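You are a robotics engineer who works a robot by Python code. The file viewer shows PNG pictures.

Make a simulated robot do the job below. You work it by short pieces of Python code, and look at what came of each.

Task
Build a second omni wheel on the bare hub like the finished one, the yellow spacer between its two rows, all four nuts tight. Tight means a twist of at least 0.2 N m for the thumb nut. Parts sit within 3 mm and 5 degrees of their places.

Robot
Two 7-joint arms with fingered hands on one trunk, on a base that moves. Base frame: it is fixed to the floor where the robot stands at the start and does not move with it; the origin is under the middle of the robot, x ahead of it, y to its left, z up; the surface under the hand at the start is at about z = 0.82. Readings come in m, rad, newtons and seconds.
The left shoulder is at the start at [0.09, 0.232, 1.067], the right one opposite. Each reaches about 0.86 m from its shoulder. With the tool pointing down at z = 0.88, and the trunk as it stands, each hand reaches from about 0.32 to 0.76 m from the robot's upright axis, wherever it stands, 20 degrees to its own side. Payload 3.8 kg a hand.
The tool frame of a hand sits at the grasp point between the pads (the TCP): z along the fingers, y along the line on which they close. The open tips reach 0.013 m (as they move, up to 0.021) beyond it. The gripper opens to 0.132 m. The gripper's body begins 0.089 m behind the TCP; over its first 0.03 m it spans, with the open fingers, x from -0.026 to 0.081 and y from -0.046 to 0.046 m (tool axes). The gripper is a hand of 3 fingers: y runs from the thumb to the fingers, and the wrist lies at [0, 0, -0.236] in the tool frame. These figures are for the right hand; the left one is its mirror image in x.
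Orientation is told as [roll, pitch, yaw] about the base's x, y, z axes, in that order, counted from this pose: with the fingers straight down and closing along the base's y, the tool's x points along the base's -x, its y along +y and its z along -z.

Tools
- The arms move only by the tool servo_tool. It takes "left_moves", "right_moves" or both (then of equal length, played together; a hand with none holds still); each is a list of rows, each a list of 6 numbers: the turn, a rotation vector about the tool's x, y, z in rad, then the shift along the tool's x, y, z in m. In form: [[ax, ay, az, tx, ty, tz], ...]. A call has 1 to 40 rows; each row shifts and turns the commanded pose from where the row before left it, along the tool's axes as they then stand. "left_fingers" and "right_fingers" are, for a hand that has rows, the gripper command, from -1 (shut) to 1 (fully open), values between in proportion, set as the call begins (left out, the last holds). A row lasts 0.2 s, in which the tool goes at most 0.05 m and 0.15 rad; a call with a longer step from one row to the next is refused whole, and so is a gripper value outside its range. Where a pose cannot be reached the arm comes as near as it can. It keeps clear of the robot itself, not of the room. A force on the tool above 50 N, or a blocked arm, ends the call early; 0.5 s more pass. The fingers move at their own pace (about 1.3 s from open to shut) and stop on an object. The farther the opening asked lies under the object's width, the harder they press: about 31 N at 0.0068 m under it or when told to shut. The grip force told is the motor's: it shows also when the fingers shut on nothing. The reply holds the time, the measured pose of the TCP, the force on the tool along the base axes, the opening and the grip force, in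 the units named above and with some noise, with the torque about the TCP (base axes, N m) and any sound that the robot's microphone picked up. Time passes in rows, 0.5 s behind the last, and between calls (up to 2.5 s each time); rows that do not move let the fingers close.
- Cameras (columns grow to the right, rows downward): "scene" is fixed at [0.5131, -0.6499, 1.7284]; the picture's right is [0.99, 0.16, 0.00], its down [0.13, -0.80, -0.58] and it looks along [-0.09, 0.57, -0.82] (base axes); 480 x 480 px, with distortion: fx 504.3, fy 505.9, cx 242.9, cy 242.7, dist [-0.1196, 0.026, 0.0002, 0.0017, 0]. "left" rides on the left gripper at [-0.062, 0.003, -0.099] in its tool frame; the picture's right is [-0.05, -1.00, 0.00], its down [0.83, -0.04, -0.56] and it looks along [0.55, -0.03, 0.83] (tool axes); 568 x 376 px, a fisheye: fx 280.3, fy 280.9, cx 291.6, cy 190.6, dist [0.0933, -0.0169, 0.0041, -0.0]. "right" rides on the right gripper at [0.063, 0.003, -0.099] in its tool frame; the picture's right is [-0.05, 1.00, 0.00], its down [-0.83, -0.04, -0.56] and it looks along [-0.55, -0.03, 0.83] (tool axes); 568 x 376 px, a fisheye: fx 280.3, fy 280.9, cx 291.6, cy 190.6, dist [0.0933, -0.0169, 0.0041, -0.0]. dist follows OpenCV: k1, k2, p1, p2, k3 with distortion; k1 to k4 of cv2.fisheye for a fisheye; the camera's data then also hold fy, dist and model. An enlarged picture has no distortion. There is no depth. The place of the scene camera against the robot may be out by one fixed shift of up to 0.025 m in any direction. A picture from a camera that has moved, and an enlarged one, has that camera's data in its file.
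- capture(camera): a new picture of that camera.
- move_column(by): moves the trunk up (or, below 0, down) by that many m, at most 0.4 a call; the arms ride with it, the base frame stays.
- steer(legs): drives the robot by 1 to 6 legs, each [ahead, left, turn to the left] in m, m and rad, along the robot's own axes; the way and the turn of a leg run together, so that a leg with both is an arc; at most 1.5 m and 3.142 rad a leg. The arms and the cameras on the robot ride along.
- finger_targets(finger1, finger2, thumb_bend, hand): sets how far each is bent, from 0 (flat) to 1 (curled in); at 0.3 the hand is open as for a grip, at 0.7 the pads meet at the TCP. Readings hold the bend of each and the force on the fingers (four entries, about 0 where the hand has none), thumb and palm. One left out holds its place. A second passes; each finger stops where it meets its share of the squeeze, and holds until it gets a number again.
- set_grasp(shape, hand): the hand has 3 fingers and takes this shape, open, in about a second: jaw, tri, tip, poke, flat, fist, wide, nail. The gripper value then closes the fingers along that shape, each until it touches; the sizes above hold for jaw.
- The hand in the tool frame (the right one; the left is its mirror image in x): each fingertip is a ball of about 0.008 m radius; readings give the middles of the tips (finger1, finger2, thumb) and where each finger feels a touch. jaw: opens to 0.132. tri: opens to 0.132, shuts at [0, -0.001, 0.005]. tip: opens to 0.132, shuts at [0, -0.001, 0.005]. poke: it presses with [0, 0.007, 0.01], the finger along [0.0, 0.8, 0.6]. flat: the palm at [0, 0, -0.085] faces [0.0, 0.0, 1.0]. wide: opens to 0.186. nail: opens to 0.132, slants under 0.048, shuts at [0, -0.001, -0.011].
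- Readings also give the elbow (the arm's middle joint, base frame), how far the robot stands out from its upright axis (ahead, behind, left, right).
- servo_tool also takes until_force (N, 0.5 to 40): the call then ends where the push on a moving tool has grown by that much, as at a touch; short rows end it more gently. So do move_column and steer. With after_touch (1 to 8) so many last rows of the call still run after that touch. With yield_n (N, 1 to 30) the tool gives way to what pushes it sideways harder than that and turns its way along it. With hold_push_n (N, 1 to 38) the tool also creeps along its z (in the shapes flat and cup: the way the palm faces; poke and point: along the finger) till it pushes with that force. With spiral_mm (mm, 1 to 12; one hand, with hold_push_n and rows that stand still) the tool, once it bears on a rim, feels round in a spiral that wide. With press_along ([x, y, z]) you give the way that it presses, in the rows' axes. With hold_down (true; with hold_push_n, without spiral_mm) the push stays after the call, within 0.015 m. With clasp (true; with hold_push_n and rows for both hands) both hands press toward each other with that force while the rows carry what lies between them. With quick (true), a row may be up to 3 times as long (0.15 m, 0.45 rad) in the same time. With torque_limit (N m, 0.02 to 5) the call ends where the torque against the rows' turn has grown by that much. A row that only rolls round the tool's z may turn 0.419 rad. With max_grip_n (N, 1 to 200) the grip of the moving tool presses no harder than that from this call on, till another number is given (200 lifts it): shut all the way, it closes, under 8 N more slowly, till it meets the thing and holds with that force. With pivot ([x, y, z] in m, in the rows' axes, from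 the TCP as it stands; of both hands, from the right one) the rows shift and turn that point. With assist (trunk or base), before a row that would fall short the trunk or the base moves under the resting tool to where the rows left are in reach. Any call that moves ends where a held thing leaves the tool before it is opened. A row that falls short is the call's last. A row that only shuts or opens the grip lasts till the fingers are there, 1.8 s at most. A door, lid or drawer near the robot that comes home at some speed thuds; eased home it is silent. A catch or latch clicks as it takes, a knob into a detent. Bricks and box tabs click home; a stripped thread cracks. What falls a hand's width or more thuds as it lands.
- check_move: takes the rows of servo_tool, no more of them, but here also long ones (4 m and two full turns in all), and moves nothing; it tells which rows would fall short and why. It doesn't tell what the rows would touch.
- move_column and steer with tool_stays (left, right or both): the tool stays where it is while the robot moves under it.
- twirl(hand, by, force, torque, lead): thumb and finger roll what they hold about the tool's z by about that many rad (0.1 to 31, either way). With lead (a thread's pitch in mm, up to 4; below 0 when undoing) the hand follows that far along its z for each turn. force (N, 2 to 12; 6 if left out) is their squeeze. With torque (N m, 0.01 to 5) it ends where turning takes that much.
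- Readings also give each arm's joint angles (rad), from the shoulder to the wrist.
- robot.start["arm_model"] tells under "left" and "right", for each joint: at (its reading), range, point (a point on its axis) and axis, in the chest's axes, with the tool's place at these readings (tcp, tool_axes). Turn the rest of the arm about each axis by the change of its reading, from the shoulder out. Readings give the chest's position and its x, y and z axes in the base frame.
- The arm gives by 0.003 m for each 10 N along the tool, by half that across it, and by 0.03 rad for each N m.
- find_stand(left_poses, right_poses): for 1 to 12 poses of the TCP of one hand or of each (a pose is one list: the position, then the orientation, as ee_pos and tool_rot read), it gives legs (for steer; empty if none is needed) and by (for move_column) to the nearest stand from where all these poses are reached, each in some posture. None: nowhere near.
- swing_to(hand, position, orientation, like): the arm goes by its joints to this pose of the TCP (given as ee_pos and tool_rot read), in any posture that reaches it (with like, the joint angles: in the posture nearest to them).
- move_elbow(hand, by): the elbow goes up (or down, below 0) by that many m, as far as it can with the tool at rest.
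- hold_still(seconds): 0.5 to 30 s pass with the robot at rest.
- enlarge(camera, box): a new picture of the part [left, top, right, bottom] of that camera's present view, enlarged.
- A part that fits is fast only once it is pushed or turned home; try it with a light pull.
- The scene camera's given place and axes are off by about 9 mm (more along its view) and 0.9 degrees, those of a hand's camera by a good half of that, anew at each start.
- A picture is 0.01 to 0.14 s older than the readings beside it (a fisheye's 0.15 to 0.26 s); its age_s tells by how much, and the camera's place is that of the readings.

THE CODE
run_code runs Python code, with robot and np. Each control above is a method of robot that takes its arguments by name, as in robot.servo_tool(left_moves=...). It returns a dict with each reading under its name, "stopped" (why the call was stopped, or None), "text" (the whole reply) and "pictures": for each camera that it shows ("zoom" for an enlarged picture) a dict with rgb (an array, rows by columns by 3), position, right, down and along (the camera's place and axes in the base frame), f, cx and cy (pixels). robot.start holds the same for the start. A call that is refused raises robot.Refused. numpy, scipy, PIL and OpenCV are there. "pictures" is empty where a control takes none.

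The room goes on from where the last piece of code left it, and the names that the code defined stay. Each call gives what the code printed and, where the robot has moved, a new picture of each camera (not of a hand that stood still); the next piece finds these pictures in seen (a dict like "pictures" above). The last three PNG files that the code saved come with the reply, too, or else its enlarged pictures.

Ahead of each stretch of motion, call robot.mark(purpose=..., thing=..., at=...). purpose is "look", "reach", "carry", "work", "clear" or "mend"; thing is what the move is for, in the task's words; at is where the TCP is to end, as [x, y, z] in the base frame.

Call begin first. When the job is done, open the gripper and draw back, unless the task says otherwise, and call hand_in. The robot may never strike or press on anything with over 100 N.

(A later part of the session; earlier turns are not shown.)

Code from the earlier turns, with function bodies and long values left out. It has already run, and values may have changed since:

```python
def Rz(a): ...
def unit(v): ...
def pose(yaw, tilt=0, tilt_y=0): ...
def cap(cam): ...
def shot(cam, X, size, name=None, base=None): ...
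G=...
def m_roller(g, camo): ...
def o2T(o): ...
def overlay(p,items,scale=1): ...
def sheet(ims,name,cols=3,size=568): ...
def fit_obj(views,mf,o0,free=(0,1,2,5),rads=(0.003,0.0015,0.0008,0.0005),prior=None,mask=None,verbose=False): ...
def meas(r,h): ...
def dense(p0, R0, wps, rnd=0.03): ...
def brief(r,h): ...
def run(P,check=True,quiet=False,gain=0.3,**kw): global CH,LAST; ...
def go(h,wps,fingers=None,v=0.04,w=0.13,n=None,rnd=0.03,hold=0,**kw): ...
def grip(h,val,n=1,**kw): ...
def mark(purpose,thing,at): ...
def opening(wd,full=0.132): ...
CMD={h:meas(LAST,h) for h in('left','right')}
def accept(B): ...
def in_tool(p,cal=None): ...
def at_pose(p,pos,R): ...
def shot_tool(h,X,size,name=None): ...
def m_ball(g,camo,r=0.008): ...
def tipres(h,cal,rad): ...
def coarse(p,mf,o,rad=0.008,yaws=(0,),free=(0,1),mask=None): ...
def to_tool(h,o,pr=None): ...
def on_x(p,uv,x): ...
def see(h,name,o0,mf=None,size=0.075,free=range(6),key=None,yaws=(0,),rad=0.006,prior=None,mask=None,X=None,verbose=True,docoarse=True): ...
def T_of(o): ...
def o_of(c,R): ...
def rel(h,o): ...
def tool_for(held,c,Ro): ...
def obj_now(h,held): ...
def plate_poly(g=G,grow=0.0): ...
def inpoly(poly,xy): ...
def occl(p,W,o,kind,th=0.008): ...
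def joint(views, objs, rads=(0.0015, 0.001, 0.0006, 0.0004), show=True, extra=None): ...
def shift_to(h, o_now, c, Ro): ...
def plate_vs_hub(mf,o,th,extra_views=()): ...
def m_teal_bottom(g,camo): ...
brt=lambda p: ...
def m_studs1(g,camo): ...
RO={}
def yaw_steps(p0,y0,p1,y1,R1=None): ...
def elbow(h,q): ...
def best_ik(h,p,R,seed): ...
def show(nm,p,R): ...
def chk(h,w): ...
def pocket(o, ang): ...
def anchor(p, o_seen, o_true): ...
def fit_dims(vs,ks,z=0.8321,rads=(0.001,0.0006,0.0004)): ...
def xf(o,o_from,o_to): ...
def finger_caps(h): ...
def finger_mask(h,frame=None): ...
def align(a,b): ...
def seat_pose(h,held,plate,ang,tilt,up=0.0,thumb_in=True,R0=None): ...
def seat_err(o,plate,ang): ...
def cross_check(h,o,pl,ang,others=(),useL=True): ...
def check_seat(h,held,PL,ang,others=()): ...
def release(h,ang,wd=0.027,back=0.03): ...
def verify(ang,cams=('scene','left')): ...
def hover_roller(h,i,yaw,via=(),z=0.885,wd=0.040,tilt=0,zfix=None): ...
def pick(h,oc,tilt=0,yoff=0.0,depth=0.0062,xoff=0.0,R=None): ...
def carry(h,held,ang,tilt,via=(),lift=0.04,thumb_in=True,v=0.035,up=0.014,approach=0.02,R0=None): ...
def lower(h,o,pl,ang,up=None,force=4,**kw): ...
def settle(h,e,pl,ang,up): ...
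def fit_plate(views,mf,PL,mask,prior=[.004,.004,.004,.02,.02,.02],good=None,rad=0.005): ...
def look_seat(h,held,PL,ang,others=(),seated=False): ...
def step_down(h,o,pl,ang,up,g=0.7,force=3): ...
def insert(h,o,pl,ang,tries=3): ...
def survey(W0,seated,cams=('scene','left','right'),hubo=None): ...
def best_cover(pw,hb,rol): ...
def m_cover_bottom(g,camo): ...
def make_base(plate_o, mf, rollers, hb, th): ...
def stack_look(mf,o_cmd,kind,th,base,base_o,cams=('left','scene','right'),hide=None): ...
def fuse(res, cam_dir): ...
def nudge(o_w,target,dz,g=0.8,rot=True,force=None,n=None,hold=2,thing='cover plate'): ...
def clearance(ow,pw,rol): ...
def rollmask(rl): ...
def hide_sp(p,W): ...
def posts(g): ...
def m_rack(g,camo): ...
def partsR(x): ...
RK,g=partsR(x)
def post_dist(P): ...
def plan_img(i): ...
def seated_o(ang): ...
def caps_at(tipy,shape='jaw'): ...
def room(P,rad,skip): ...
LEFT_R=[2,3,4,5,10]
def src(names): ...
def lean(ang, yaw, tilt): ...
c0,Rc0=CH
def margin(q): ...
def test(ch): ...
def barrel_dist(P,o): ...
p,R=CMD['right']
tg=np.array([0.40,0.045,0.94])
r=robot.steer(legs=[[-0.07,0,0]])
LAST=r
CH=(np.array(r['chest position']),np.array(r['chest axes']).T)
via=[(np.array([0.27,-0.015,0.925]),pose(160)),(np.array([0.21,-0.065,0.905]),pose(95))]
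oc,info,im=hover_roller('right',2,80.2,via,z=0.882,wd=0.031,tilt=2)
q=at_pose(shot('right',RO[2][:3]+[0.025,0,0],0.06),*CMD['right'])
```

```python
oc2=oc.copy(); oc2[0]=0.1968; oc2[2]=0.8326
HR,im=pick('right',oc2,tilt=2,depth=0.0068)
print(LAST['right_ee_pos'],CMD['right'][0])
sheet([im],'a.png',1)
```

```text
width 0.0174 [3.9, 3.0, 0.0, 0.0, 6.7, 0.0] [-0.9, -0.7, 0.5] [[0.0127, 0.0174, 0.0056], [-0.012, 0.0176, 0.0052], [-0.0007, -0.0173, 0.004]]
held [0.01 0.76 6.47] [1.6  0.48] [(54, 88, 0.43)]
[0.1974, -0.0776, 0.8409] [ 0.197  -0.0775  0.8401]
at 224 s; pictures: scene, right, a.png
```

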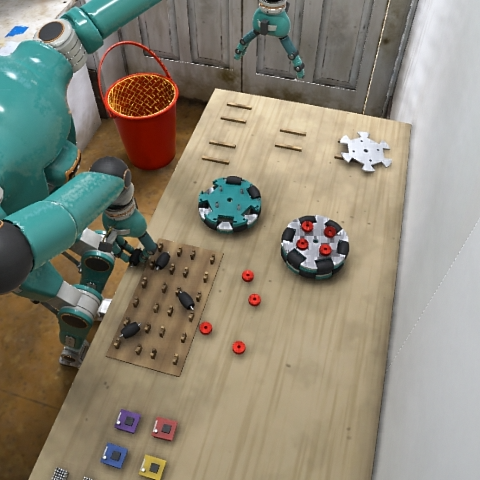

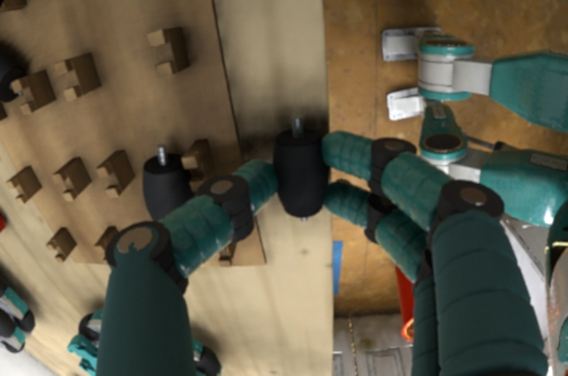

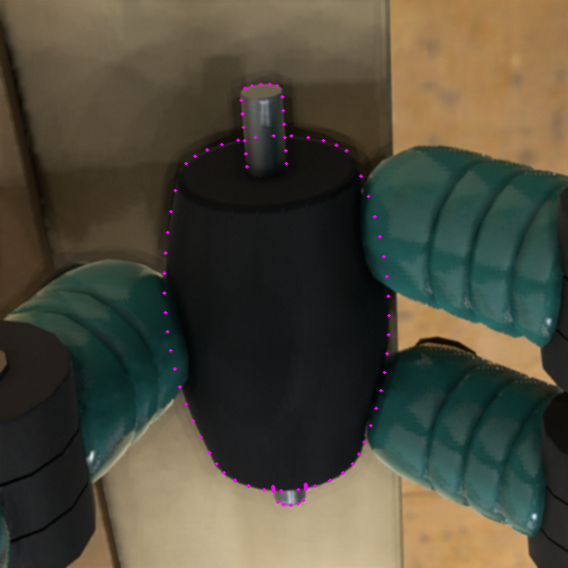

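```python
ANG_=150; LEFT_R.remove(2)
via=[(np.array([0.25,0.01,0.925]),lean(150,72,8)),(np.array([0.30,0.085,0.93]),lean(150,63,22))]
o,pl,ims=carry('right',HR,150,28,via,up=0.021,lift=0.05)
sheet(ims,'a.png',2)
```

```text
right t=226.2 stop=None pos=[0.3203 0.1147 0.8923] rot=[-28.1  -1.2  58.2] F=[0.3, -0.3, -0.3] T=[0.01, 0.01, 0.01] w=0.0169 grip=8.4
   q=[2.623, 0.524, -1.829, 1.833, -1.487, 1.37, 2.327] tips=[[0.0127, 0.0174, 0.0056], [-0.012, 0.0176, 0.0052], [-0.0007, -0.0173, 0.004]] ff=[3.8, 2.8, 0.0, 0.1, 6.4, 0.1]
   right joints allow a turn about the tool's z of: [0.698, -5.236]
   rows 13 err mm [-0.3  1.   0.8] deg [-0.02 -0.09  0.04]
roller [(54, 88, 0.53)] in tool [-0.18  0.73  6.83] plate [0.3757 0.0805 0.8674] [-0.09 -0.   89.21] [(221, 370, 0.29), (37, 370, 0.23)]
radial, axial, up mm; yaw, pitch deg: [ 1.88 -0.85 20.69 -0.46 -1.14]  if unshifted [ 2.09 -0.66 20.98 -0.1   0.04]
at 226 s; pictures: scene, right, a.png
```

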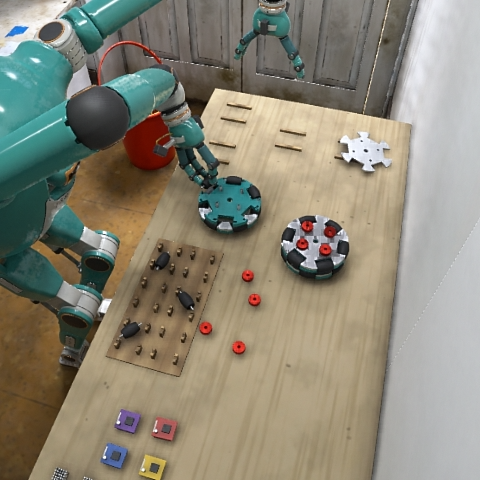

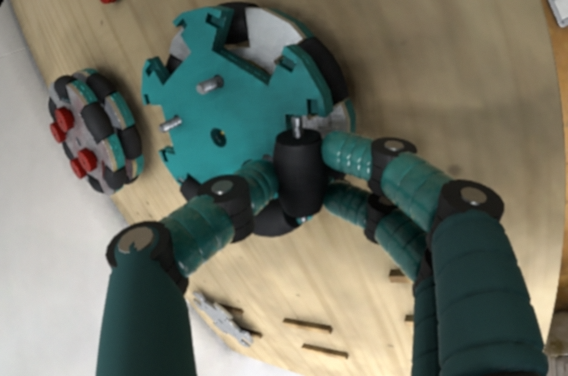

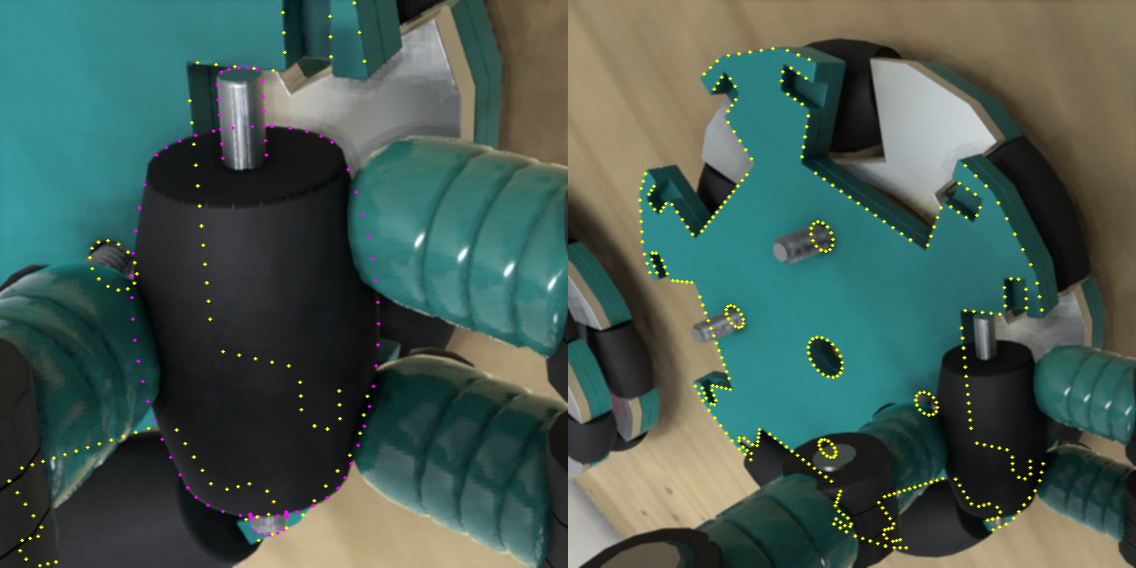

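```python
o,pl,ims=insert('right',o,pl,150)
sheet(ims[-2:],'a.png',2)
```

```text
down None [-0.3, 0.1, -0.6] [3.8, 3.0, 0.0, 0.1, 6.2, 0.1]
roller [(46, 88, 0.68)] in tool [-0.33  0.79  7.15] plate [0.3753 0.0811 0.8677] [-0.16  0.1  89.51] [(224, 370, 0.33), (49, 370, 0.31)]
radial, axial, up mm; yaw, pitch deg: [-0.11 -0.41 12.09  0.21 -0.29]  if unshifted [-0.   -0.26 12.4   0.29 -0.05]
down None [-0.3, -0.2, 1.2] [3.8, 2.8, 0.0, 0.1, 7.0, 0.0]
roller [(25, 88, 0.24)] in tool [-0.26  0.72  7.14] plate [0.3751 0.0811 0.8682] [-0.15  0.17 89.41] [(238, 370, 0.35), (53, 370, 0.41)]
radial, axial, up mm; yaw, pitch deg: [-0.28 -0.12  0.26 -0.72 -1.01]  if unshifted [-0.23 -0.19  0.22  0.11 -0.36]
at 229 s; pictures: scene, right, a.png
```

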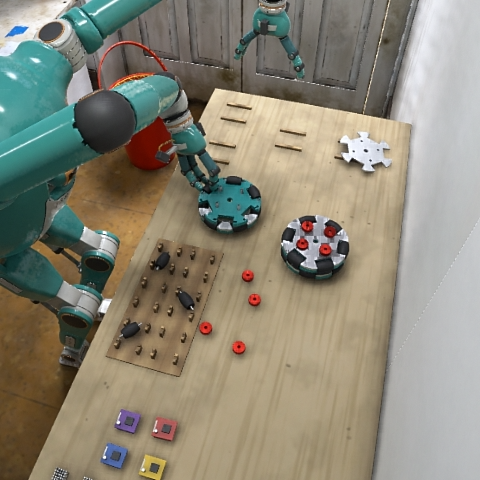

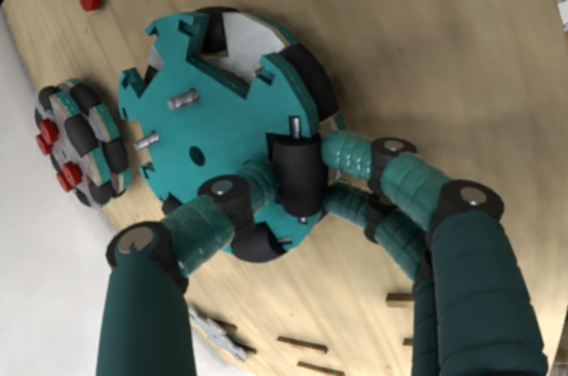

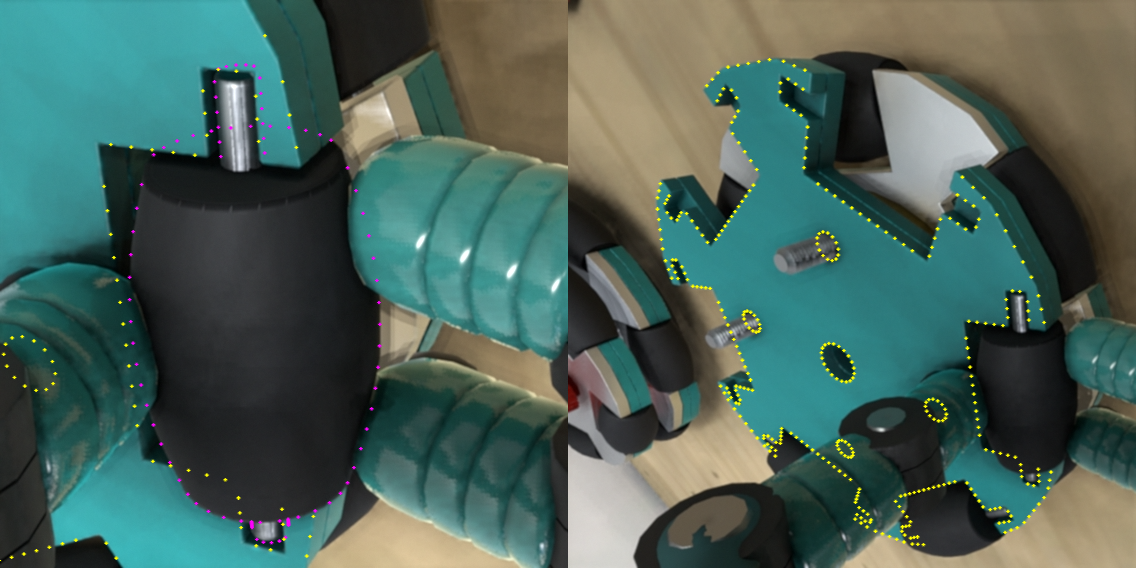

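```python
release('right',150,back=0.02)
p,R=CMD['right']
tg=np.array([0.258,-0.074,0.905]); mark('reach','roller',tg)
r=go('right',[(p+np.array([0.002,-0.002,0.035]),lean(150,61,16)),(np.array([0.28,0.0,0.925]),lean(150,68,3)),(tg,pose(73))],w=0.15,hold=1)
r=robot.set_grasp(shape='tip',hand='right'); LAST=r
print(r['right_fingertips'],r['right_bend'],r['right_width'],r['right_shape'])
ims=verify(150); b=cap('scene'); ims.append(shot('scene',tg+[0,0,0.04],0.11,base=b)['rgb']); ims.append(cap('right')['rgb'])
sheet(ims,'a.png',2)
```

```text
released None 0.0252 [0.1, 0.0, 1.4]
right t=233.3 stop=None pos=[ 0.2553 -0.0755  0.9045] rot=[ 0.1  0.2 72.9] F=[0.4, -0.3, -0.4] T=[0.02, 0.0, 0.03] w=0.0252 grip=0.1
   q=[2.438, 1.33, -1.709, 2.183, -1.225, 1.365, 1.578] tips=[[0.0118, 0.0202, 0.0061], [-0.0127, 0.021, 0.0058], [0.0005, -0.0237, 0.0052]] ff=[0.0, 0.0, 0.1, 0.1, 0.0, 0.0]
   right joints allow a turn about the tool's z of: [1.396, -4.538]
   rows 9 err mm [-2.7 -1.5 -0.5] deg [-0.2   0.12 -0.06]
[[0.0115, 0.0721, 0.006], [-0.0117, 0.0724, 0.0056], [0.0, -0.0744, 0.0049]] [0.31, 0.31, 0.31] 0.1318 tip
plate by scene [0.3744 0.0819 0.8671] 89.35147647962414 [(335, 370, 0.15)]
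at 234 s; pictures: scene, right, a.png
```

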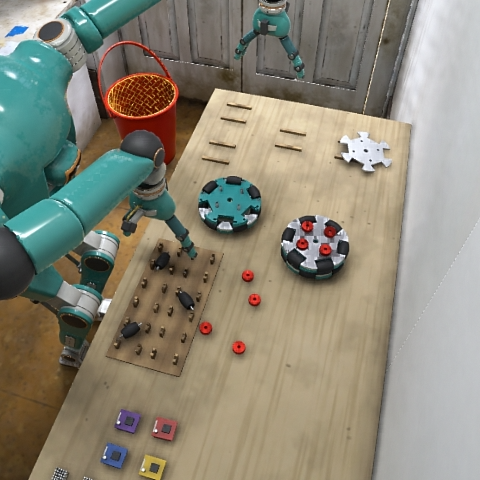

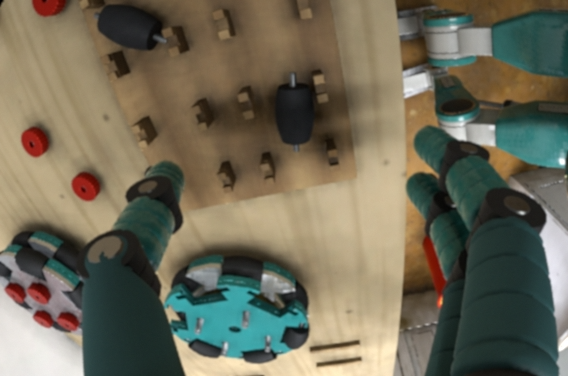

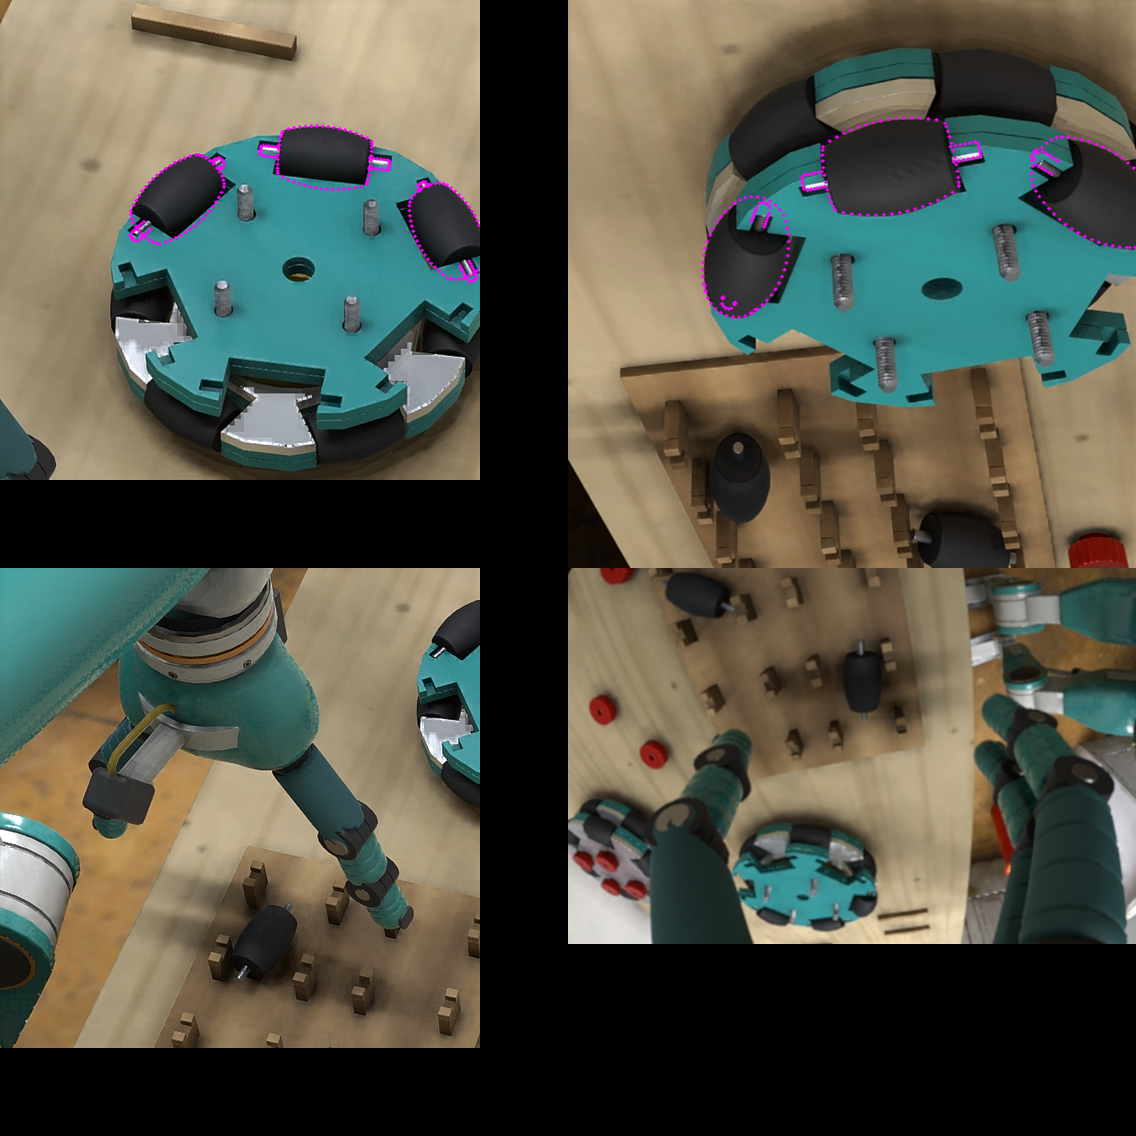

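```python
tg=np.array([0.2565,-0.0775,0.880]); mark('reach','roller',tg)
r=go('right',[(tg,pose(73))],fingers=opening(0.034),v=0.006,hold=2)
print(r['right_fingertips'],r['right_bend'],r['right_width'],r['right_shape'])
fm=finger_mask('right'); q=at_pose(shot('right',RO[3][:3],0.035),*CMD['right'])
oc,info=fit_obj([q],m_roller,coarse(q,m_roller,RO[3],0.006,(-3,0,3),mask=fm),(0,1,2,4,5),rads=(0.002,0.001,0.0006,0.0004),prior=[.005,.005,.0015,.03,.1],mask=fm,verbose=True)
q2=at_pose(shot('right',RO[3][:3],0.07),*CMD['right'])
sheet([overlay(q,[(m_roller,oc)]),overlay(q2,[(m_roller,oc),(m_rack,RK,(255,255,0))])],'a.png',2)
```

```text
right t=236.3 stop=None pos=[ 0.2569 -0.0771  0.8805] rot=[ 0.1  0.2 72.9] F=[0.0, 0.2, -1.0] T=[0.0, 0.02, 0.02] w=0.0364 grip=0.0
   q=[2.429, 1.323, -1.766, 2.204, -1.271, 1.307, 1.59] tips=[[0.0124, 0.0252, 0.0051], [-0.0123, 0.024, 0.0049], [-0.0003, -0.029, 0.0033]] ff=[0.0, 0.0, 0.0, 0.0, 0.0, 0.0]
   right joints allow a turn about the tool's z of: [1.396, -4.538]
   rows 8 err mm [0.4 0.4 0.5] deg [-0.2   0.12 -0.06]
[[0.0124, 0.0252, 0.0051], [-0.0123, 0.024, 0.0049], [-0.0003, -0.029, 0.0033]] [0.6, 0.6, 0.58] 0.0364 tip
[ 0.2565 -0.0811  0.8365] [ 0.      0.2471 72.97  ] [(77, 88, 0.26)]
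at 236 s; pictures: scene, right, a.png
```

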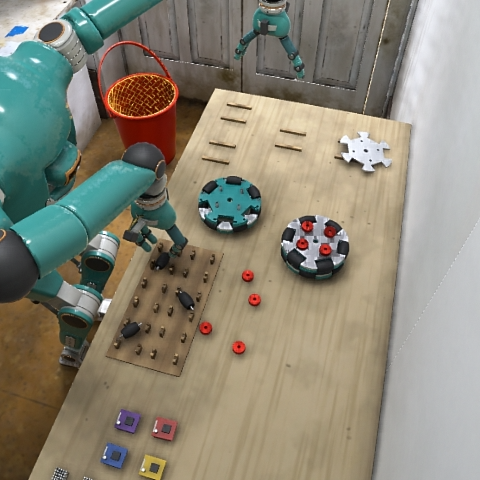

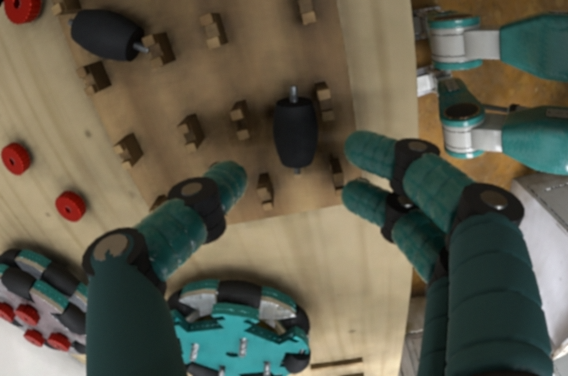

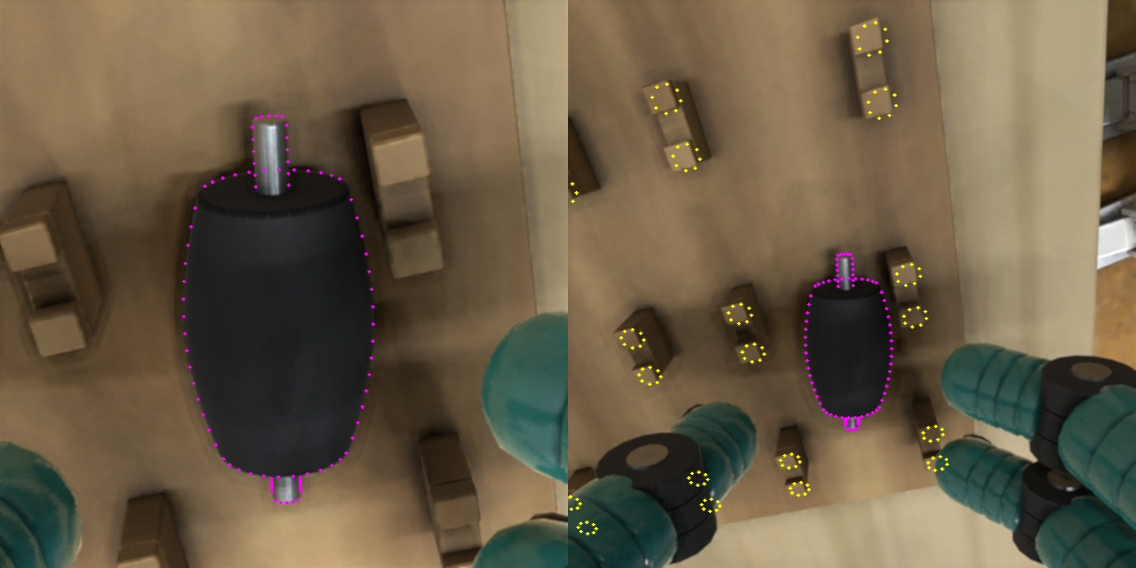

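```python
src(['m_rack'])
def fit_rack(h,rollers,X,size=0.07):
    fm=finger_mask(h); q2=at_pose(shot(h,X,size),*CMD[h])
    def mk(p,W,uv):
        m=fm(p,W,uv)
        for oo in rollers: m|=occl(p,W,oo,'roller')
        return m
    rk,i=fit_obj([q2],m_rack,coarse(q2,m_rack,RK,0.003,mask=mk),(0,1,2,5),rads=(0.0012,0.0008,0.0005),prior=[.003,.003,.001,.01],mask=mk,verbose=True)
    return rk,q2
RK0=RK.copy(); RO0={i:RO[i].copy() for i in(3,4,5)}
rk,q2=fit_rack('right',[oc,RO[5]],oc[:3]); print(RK,rk)
sheet([overlay(q2,[(m_roller,oc),(m_rack,rk,(255,255,0))],2)],'b.png',1,size=1136)
def post_list(o,rk):
    c,R=o2T(o); out=[]
    for x_,y_ in posts(G):
        P=np.array([[x_+a*G['pw'],y_+b*G['pl'],0] for a,b in((1,1),(1,-1),(-1,-1),(-1,1))])@Rz(rk[5]).T+rk[:3]; Q=(P-c)@R*1000
        if np.linalg.norm(Q.mean(0)[:2])<48: print(np.round(Q[:,:2],1).tolist(),np.round(Q[0,2],1))
post_list(oc,rk)
for i in(4,5): print(i,RO[i]); post_list(RO[i],RK)
```

```text
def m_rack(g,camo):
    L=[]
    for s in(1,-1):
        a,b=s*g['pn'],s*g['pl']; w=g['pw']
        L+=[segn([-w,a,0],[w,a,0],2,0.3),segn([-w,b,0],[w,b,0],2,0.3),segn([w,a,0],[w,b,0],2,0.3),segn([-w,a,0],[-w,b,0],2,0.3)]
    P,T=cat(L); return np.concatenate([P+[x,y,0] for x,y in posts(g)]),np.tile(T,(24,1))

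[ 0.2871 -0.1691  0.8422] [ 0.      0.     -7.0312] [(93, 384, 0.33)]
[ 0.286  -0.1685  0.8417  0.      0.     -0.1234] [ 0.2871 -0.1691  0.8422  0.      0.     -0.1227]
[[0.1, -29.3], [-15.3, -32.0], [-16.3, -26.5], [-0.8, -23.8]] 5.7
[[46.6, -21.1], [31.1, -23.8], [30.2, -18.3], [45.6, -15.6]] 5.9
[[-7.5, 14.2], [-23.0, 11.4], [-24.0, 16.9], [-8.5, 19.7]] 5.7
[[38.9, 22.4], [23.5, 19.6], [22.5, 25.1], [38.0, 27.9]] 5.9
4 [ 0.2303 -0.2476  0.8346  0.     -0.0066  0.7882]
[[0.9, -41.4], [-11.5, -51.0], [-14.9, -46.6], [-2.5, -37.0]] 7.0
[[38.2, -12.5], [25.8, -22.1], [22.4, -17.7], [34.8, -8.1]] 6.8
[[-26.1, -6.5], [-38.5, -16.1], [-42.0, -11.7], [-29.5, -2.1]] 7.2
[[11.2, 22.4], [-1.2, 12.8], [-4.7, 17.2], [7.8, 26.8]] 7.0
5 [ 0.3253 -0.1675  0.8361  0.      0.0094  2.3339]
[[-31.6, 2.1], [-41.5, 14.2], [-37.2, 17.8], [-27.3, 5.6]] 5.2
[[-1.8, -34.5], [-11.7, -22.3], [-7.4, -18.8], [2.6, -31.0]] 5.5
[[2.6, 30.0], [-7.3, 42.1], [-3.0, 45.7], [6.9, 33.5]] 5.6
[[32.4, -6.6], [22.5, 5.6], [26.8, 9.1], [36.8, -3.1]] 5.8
at 236 s; pictures: b.png
```

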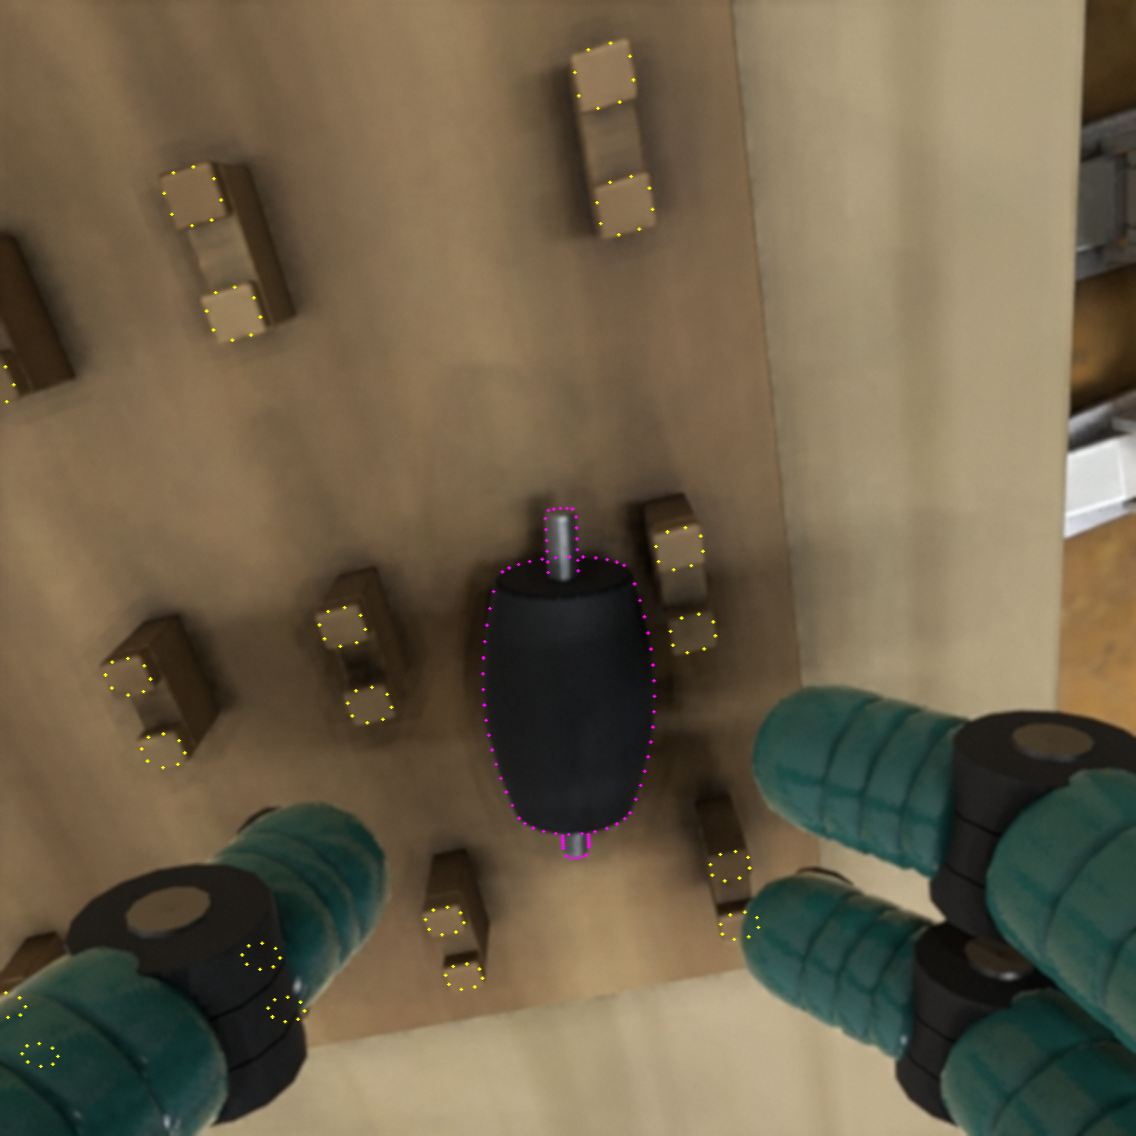

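View /workdir/runs/start0/b.png

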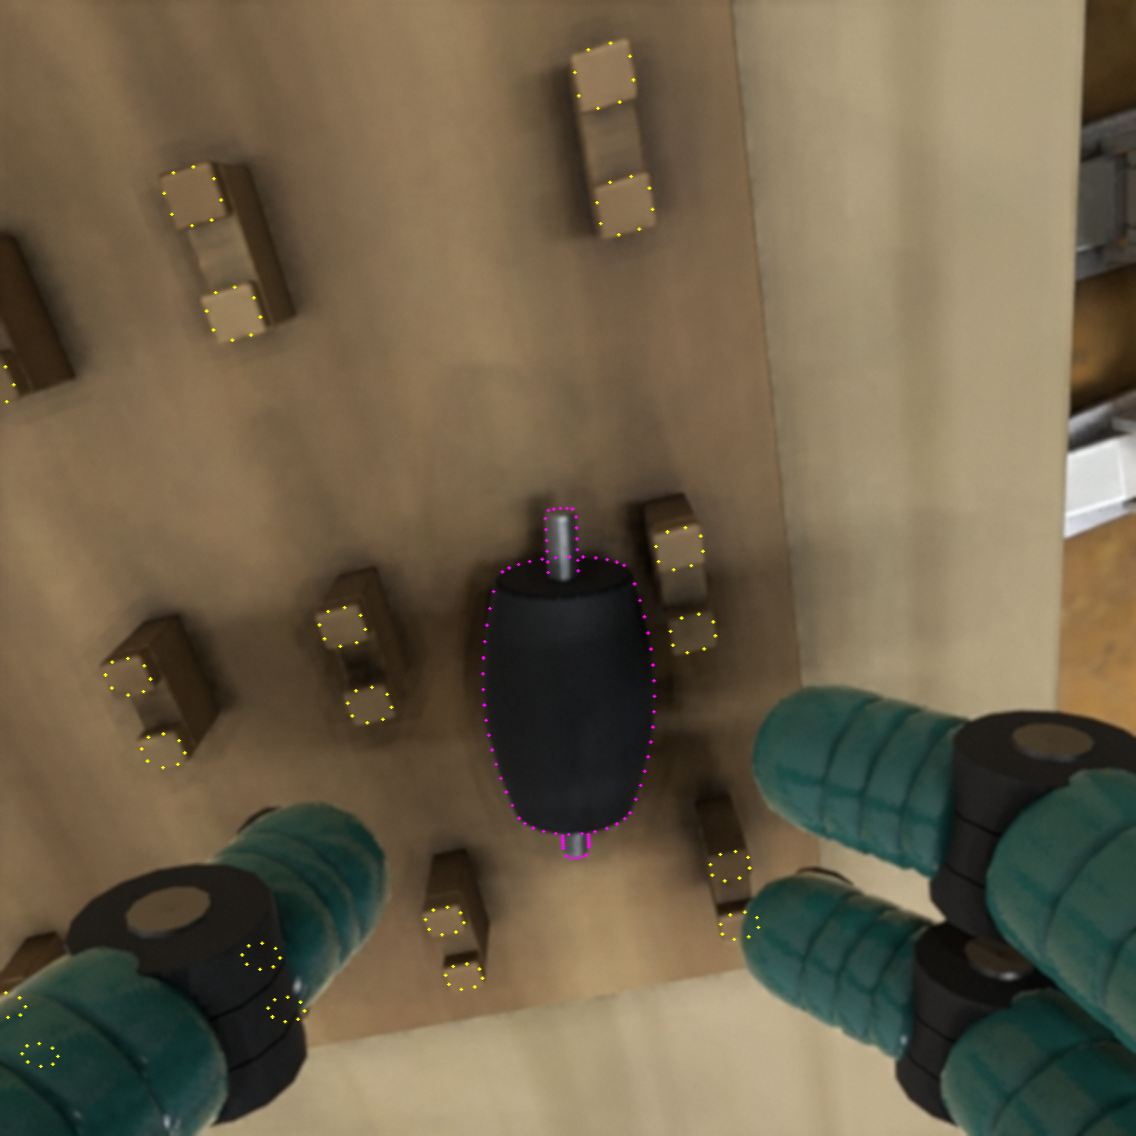

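```python
import re,glob
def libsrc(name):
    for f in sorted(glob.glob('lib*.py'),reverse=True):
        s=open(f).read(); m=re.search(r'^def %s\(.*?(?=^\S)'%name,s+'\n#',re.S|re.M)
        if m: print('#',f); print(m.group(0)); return
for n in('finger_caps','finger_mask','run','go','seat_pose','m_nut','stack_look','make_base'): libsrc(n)
```

```text
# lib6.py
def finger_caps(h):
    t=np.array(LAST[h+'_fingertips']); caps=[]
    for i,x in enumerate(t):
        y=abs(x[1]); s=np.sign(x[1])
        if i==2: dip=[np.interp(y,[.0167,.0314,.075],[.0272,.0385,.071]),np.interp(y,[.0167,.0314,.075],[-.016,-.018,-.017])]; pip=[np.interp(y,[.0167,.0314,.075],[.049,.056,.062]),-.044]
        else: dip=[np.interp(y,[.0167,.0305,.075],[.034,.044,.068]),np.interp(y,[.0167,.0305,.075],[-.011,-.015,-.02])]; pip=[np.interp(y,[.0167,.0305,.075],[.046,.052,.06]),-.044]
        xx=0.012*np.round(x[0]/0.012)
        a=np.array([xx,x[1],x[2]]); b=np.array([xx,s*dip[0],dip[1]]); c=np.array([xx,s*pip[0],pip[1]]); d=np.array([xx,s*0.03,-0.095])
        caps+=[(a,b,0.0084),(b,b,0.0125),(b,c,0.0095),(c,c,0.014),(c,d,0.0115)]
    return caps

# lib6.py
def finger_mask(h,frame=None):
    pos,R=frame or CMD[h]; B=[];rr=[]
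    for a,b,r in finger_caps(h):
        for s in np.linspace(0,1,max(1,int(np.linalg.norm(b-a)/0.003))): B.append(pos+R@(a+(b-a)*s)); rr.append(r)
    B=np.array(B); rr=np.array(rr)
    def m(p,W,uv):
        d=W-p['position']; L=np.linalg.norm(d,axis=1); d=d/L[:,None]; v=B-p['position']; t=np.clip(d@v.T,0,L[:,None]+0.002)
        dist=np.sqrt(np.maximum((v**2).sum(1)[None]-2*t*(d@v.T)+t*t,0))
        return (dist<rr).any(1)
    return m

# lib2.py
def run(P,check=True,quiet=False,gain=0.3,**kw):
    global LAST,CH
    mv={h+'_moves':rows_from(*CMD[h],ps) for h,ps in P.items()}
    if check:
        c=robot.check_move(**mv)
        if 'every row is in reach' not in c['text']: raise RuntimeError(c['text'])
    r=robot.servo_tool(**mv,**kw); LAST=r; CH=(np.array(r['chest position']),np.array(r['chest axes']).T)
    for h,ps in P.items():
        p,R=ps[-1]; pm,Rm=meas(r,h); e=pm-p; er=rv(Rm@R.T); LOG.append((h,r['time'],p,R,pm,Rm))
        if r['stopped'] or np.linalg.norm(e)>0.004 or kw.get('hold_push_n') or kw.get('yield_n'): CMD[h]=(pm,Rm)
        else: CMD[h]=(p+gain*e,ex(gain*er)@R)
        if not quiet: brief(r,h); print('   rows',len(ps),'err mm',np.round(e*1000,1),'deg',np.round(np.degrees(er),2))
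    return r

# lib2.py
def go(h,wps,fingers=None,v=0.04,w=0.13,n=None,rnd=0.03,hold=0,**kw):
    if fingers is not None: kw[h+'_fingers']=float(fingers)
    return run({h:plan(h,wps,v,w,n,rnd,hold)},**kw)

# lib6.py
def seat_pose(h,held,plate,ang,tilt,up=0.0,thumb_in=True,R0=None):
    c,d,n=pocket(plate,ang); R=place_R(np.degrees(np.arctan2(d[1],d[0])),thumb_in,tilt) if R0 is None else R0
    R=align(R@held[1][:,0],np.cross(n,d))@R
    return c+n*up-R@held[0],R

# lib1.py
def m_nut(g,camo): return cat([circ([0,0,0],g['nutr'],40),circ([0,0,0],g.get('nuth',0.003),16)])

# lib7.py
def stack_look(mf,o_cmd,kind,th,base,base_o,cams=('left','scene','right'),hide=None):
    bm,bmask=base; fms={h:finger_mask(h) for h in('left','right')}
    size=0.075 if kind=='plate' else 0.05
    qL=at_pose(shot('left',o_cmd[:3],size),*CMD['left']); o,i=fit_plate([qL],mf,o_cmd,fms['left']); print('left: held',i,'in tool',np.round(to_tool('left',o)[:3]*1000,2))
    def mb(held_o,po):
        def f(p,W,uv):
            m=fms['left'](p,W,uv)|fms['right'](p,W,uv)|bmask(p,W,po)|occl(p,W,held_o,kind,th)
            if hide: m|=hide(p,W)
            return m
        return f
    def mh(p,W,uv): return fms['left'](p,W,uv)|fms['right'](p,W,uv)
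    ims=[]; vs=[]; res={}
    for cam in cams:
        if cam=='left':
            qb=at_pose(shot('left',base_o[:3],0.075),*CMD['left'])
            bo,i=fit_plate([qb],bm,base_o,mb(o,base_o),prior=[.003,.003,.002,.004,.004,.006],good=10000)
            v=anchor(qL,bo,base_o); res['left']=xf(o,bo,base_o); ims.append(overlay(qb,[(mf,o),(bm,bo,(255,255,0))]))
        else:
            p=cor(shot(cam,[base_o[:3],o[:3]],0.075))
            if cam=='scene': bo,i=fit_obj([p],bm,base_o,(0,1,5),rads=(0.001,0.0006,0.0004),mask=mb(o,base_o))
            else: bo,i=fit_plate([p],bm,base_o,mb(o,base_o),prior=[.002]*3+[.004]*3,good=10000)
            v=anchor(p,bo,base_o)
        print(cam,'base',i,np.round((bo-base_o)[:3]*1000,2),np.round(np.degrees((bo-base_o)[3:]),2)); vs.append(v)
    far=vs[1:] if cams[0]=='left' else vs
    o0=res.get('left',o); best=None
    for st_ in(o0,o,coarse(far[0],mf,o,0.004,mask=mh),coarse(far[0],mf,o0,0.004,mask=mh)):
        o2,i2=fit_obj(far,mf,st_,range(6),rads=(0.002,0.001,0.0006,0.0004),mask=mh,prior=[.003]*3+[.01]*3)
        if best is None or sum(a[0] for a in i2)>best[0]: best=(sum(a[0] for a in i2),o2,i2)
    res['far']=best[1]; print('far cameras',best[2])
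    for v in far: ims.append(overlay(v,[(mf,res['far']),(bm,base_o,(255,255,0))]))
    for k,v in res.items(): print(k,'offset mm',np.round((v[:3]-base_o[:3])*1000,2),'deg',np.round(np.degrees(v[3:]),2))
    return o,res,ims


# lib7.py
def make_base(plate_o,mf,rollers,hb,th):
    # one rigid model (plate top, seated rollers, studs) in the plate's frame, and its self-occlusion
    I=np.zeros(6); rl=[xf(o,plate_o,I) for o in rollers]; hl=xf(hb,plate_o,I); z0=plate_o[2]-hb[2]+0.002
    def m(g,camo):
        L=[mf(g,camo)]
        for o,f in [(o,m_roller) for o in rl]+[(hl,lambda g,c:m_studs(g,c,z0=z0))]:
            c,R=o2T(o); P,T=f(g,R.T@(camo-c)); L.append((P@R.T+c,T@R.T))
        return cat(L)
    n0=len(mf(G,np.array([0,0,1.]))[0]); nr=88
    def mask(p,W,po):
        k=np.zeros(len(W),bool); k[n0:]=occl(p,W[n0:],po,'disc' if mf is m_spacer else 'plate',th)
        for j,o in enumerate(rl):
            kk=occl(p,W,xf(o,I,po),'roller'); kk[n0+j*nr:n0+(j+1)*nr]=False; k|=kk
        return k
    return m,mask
at 236 s; pictures: none, as the robot has not moved
```

```python
def one_finger(k,y):
    # balls along one finger (0,1: fingers; 2: thumb) whose tip is y from the middle
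    s=-1 if k==2 else 1; xx=(0.012,-0.012,0)[k]
    if k==2: dip=[np.interp(y,[.0167,.0314,.075],[.0272,.0385,.071]),np.interp(y,[.0167,.0314,.075],[-.016,-.018,-.017])]; pip=[np.interp(y,[.0167,.0314,.075],[.049,.056,.062]),-.044]; z=0.004
    else: dip=[np.interp(y,[.0167,.0305,.075],[.0335,.044,.068]),np.interp(y,[.0167,.0305,.075],[-.0125,-.015,-.02])]; pip=[np.interp(y,[.0167,.0305,.075],[.046,.052,.06]),-.044]; z=0.0052
    a=np.array([xx,s*y,z]); b=np.array([xx,s*dip[0],dip[1]]); c=np.array([xx,s*pip[0],pip[1]]); d=unit(a-b); back=np.array([0,d[2]*s,-d[1]*s])
    out=[(a+(b-a)*t,0.008+0.0008*t) for t in np.linspace(0,1,6)]+[(b+[dx,0,0],0.0085) for dx in(-0.003,0.003)]+[(b+(c-b)*t,0.0095) for t in(0.33,0.66)]
    out+=[(a+back*0.0068+d*0.003+[dx,0,0],0.0018) for dx in(-0.004,0,0.004)]
    return np.array([o_[0] for o_ in out]),np.array([o_[1] for o_ in out])
YS=np.round(np.arange(0.014,0.0751,0.0005),4); FT=[[one_finger(k,y) for y in YS] for k in range(3)]
FP=np.array([[f[0] for f in row] for row in FT]); FR=FT[0][0][1]
def rack_room(P,rad):
    c,R=o2T(RK); Q=(P-c)@R; d=np.maximum(np.c_[np.abs(Q[:,:2])-[0.075,0.1445],P[:,2]-(RK[2]-0.0182)],0)
    return np.minimum(post_dist(P),np.linalg.norm(d,axis=1))-rad
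def judge(o,R,off,outk,gap=0.0025):
    tg=o[:3]-R@np.array(off); res=[]; ys=[]; els=[]
    for k in range(3):
        tips=tg+FP[k,:,0]@R.T; bd=barrel_dist(tips,o)-0.008
        j0=int(np.argmax(bd>=0)); j1=int(np.argmax(bd>=gap))
        if k==outk:
            js=np.arange(j1+4,len(YS),4); P=(tg+FP[k,js].reshape(-1,3)@R.T); rm=rack_room(P,np.tile(FR,len(js))).reshape(len(js),-1).min(1)
            jb=int(np.argmax(np.minimum(rm,0.004))); res.append(rm[jb]); ys.append(YS[js[jb]])
        else:
            P=tg+FP[k,[j0,j1]].reshape(-1,3)@R.T; res.append(rack_room(P,np.tile(FR,2)).min()); ys.append(YS[j1])
        Q=(tips[j0]-o[:3])@o2T(o)[1]; els.append((Q[0],np.degrees(np.arctan2(Q[2],abs(Q[1])))))
    return min(res),res,ys,els,tg
RK=rk.copy(); RO[3]=oc.copy(); dd=RK[:3]-RK0[:3]
for i in(4,5): RO[i]=RO0[i].copy(); RO[i][:3]+=dd; RO[i][2]=RK[2]-0.0059; RO[i][4]=0
import itertools,time
t0=time.time(); BEST={}
for i in(3,4,5):
    y0=np.degrees(RO[i][5])%180
    for flip in(0,180):
        for outk in(None,0,1):
            L=[]
            for tx,ty,sk,xo,dp in itertools.product((-24,-18,-12,-6,0,6,12,18,24),(-12,0,12),(-6,0,6),(-0.0025,0,0.0025),(0.0065,0.0085)):
                if outk is not None and dp>0.007: continue
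                R=pose(y0+flip+sk,tx,ty); j=judge(RO[i],R,(xo,0,dp),outk)
                L.append((j[0]-abs(ty)*3e-5-abs(sk)*5e-5-abs(tx)*1e-5,(tx,ty,sk,xo,dp),j))
            L.sort(key=lambda a:-a[0]); BEST[i,flip,outk]=L[:20]
            b=L[0]; print(i,round(y0+flip),outk,b[1],'room',np.round(np.array(b[2][1])*1000,1),'ys',b[2][2],'a/elev',np.round(np.array(b[2][3])*[1000,1]).tolist())
print(time.time()-t0)
```

```text
3 73 None (-24, 12, 6, 0.0025, 0.0085) room [-1.   2.8 -1.8] ys [np.float64(0.022), np.float64(0.02), np.float64(0.0225)] a/elev [[-10.0, 41.0], [13.0, 23.0], [5.0, -13.0]]
3 73 0 (18, -12, 6, 0.0025, 0.0065) room [ 4.6  0.7 -0.7] ys [np.float64(0.0485), np.float64(0.0195), np.float64(0.0225)] a/elev [[-11.0, -21.0], [12.0, -3.0], [4.0, 27.0]]
3 73 1 (-24, 12, 6, 0.0025, 0.0065) room [-2.8  4.9 -3.1] ys [np.float64(0.0225), np.float64(0.03), np.float64(0.023)] a/elev [[-11.0, 35.0], [13.0, 17.0], [5.0, -19.0]]
3 253 None (-12, -12, -6, 0.0025, 0.0085) room [0.8 1.5 1. ] ys [np.float64(0.021), np.float64(0.021), np.float64(0.022)] a/elev [[8.0, 15.0], [-15.0, 33.0], [1.0, 2.0]]
3 253 0 (-12, -12, -6, 0.0025, 0.0065) room [4.2 0.3 0.6] ys [np.float64(0.0415), np.float64(0.0215), np.float64(0.0225)] a/elev [[8.0, 9.0], [-16.0, 27.0], [0.0, -4.0]]
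3 253 1 (-6, 0, -6, -0.0025, 0.0065) room [4.6 5.4 4.6] ys [np.float64(0.02), np.float64(0.0745), np.float64(0.0225)] a/elev [[13.0, 10.0], [-12.0, 10.0], [5.0, 1.0]]
4 45 None (-18, 0, 0, 0.0025, 0.0085) room [-2.3 -1.7 -1.2] ys [np.float64(0.0215), np.float64(0.0205), np.float64(0.022)] a/elev [[-10.0, 28.0], [14.0, 28.0], [2.0, -5.0]]
4 45 0 (-12, -12, -6, 0.0025, 0.0065) room [ 4.5 -1.3 -0.9] ys [np.float64(0.0315), np.float64(0.0215), np.float64(0.0225)] a/elev [[-8.0, 9.0], [16.0, 27.0], [-0.0, -4.0]]
4 45 1 (0, 0, 6, -0.0025, 0.0065) room [3.7 5.6 3.8] ys [np.float64(0.022), np.float64(0.0395), np.float64(0.0225)] a/elev [[-16.0, 4.0], [8.0, 4.0], [-0.0, 7.0]]
4 225 None (18, -12, 0, 0.0025, 0.0085) room [-1.8 -3.2 -3.2] ys [np.float64(0.022), np.float64(0.02), np.float64(0.022)] a/elev [[10.0, -14.0], [-13.0, 2.0], [-2.0, 32.0]]
4 225 0 (24, 0, -6, 0.0025, 0.0065) room [-4.9 -3.3 -3.5] ys [np.float64(0.0255), np.float64(0.0215), np.float64(0.0225)] a/elev [[8.0, -19.0], [-16.0, -22.0], [-1.0, 31.0]]
4 225 1 (18, -12, 0, 0.0025, 0.0065) room [-3.2 -5.2 -4.9] ys [np.float64(0.022), np.float64(0.0225), np.float64(0.0225)] a/elev [[10.0, -20.0], [-14.0, -5.0], [-2.0, 26.0]]
5 134 None (0, 12, 6, 0.0025, 0.0085) room [ 4.9  0.4 -0.7] ys [np.float64(0.022), np.float64(0.02), np.float64(0.0225)] a/elev [[-11.0, 16.0], [13.0, 1.0], [5.0, 11.0]]
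5 134 0 (0, 12, 6, 0.0025, 0.0065) room [ 5.2 -0.9 -1.4] ys [np.float64(0.0545), np.float64(0.02), np.float64(0.023)] a/elev [[-11.0, 10.0], [13.0, -5.0], [5.0, 5.0]]
5 134 1 (6, 0, 6, 0.0025, 0.0065) room [ 2.5  1.  -0.7] ys [np.float64(0.0225), np.float64(0.044), np.float64(0.0225)] a/elev [[-12.0, -2.0], [13.0, -2.0], [5.0, 13.0]]
5 314 None (-6, 12, -6, 0.0025, 0.0085) room [ 0.4 -2.  -1.8] ys [np.float64(0.021), np.float64(0.0215), np.float64(0.022)] a/elev [[7.0, 21.0], [-17.0, 7.0], [-1.0, 5.0]]
5 314 0 (12, 12, -6, 0.0025, 0.0065) room [ 2.1 -2.1  0.8] ys [np.float64(0.075), np.float64(0.0215), np.float64(0.0225)] a/elev [[7.0, -2.0], [-16.0, -19.0], [-1.0, 17.0]]
5 314 1 (6, 0, 6, 0.0025, 0.0065) room [1.9 4.2 2.6] ys [np.float64(0.0225), np.float64(0.062), np.float64(0.0225)] a/elev [[12.0, -2.0], [-13.0, -2.0], [-5.0, 13.0]]
33.965880393981934
at 236 s; pictures: none, as the robot has not moved
```

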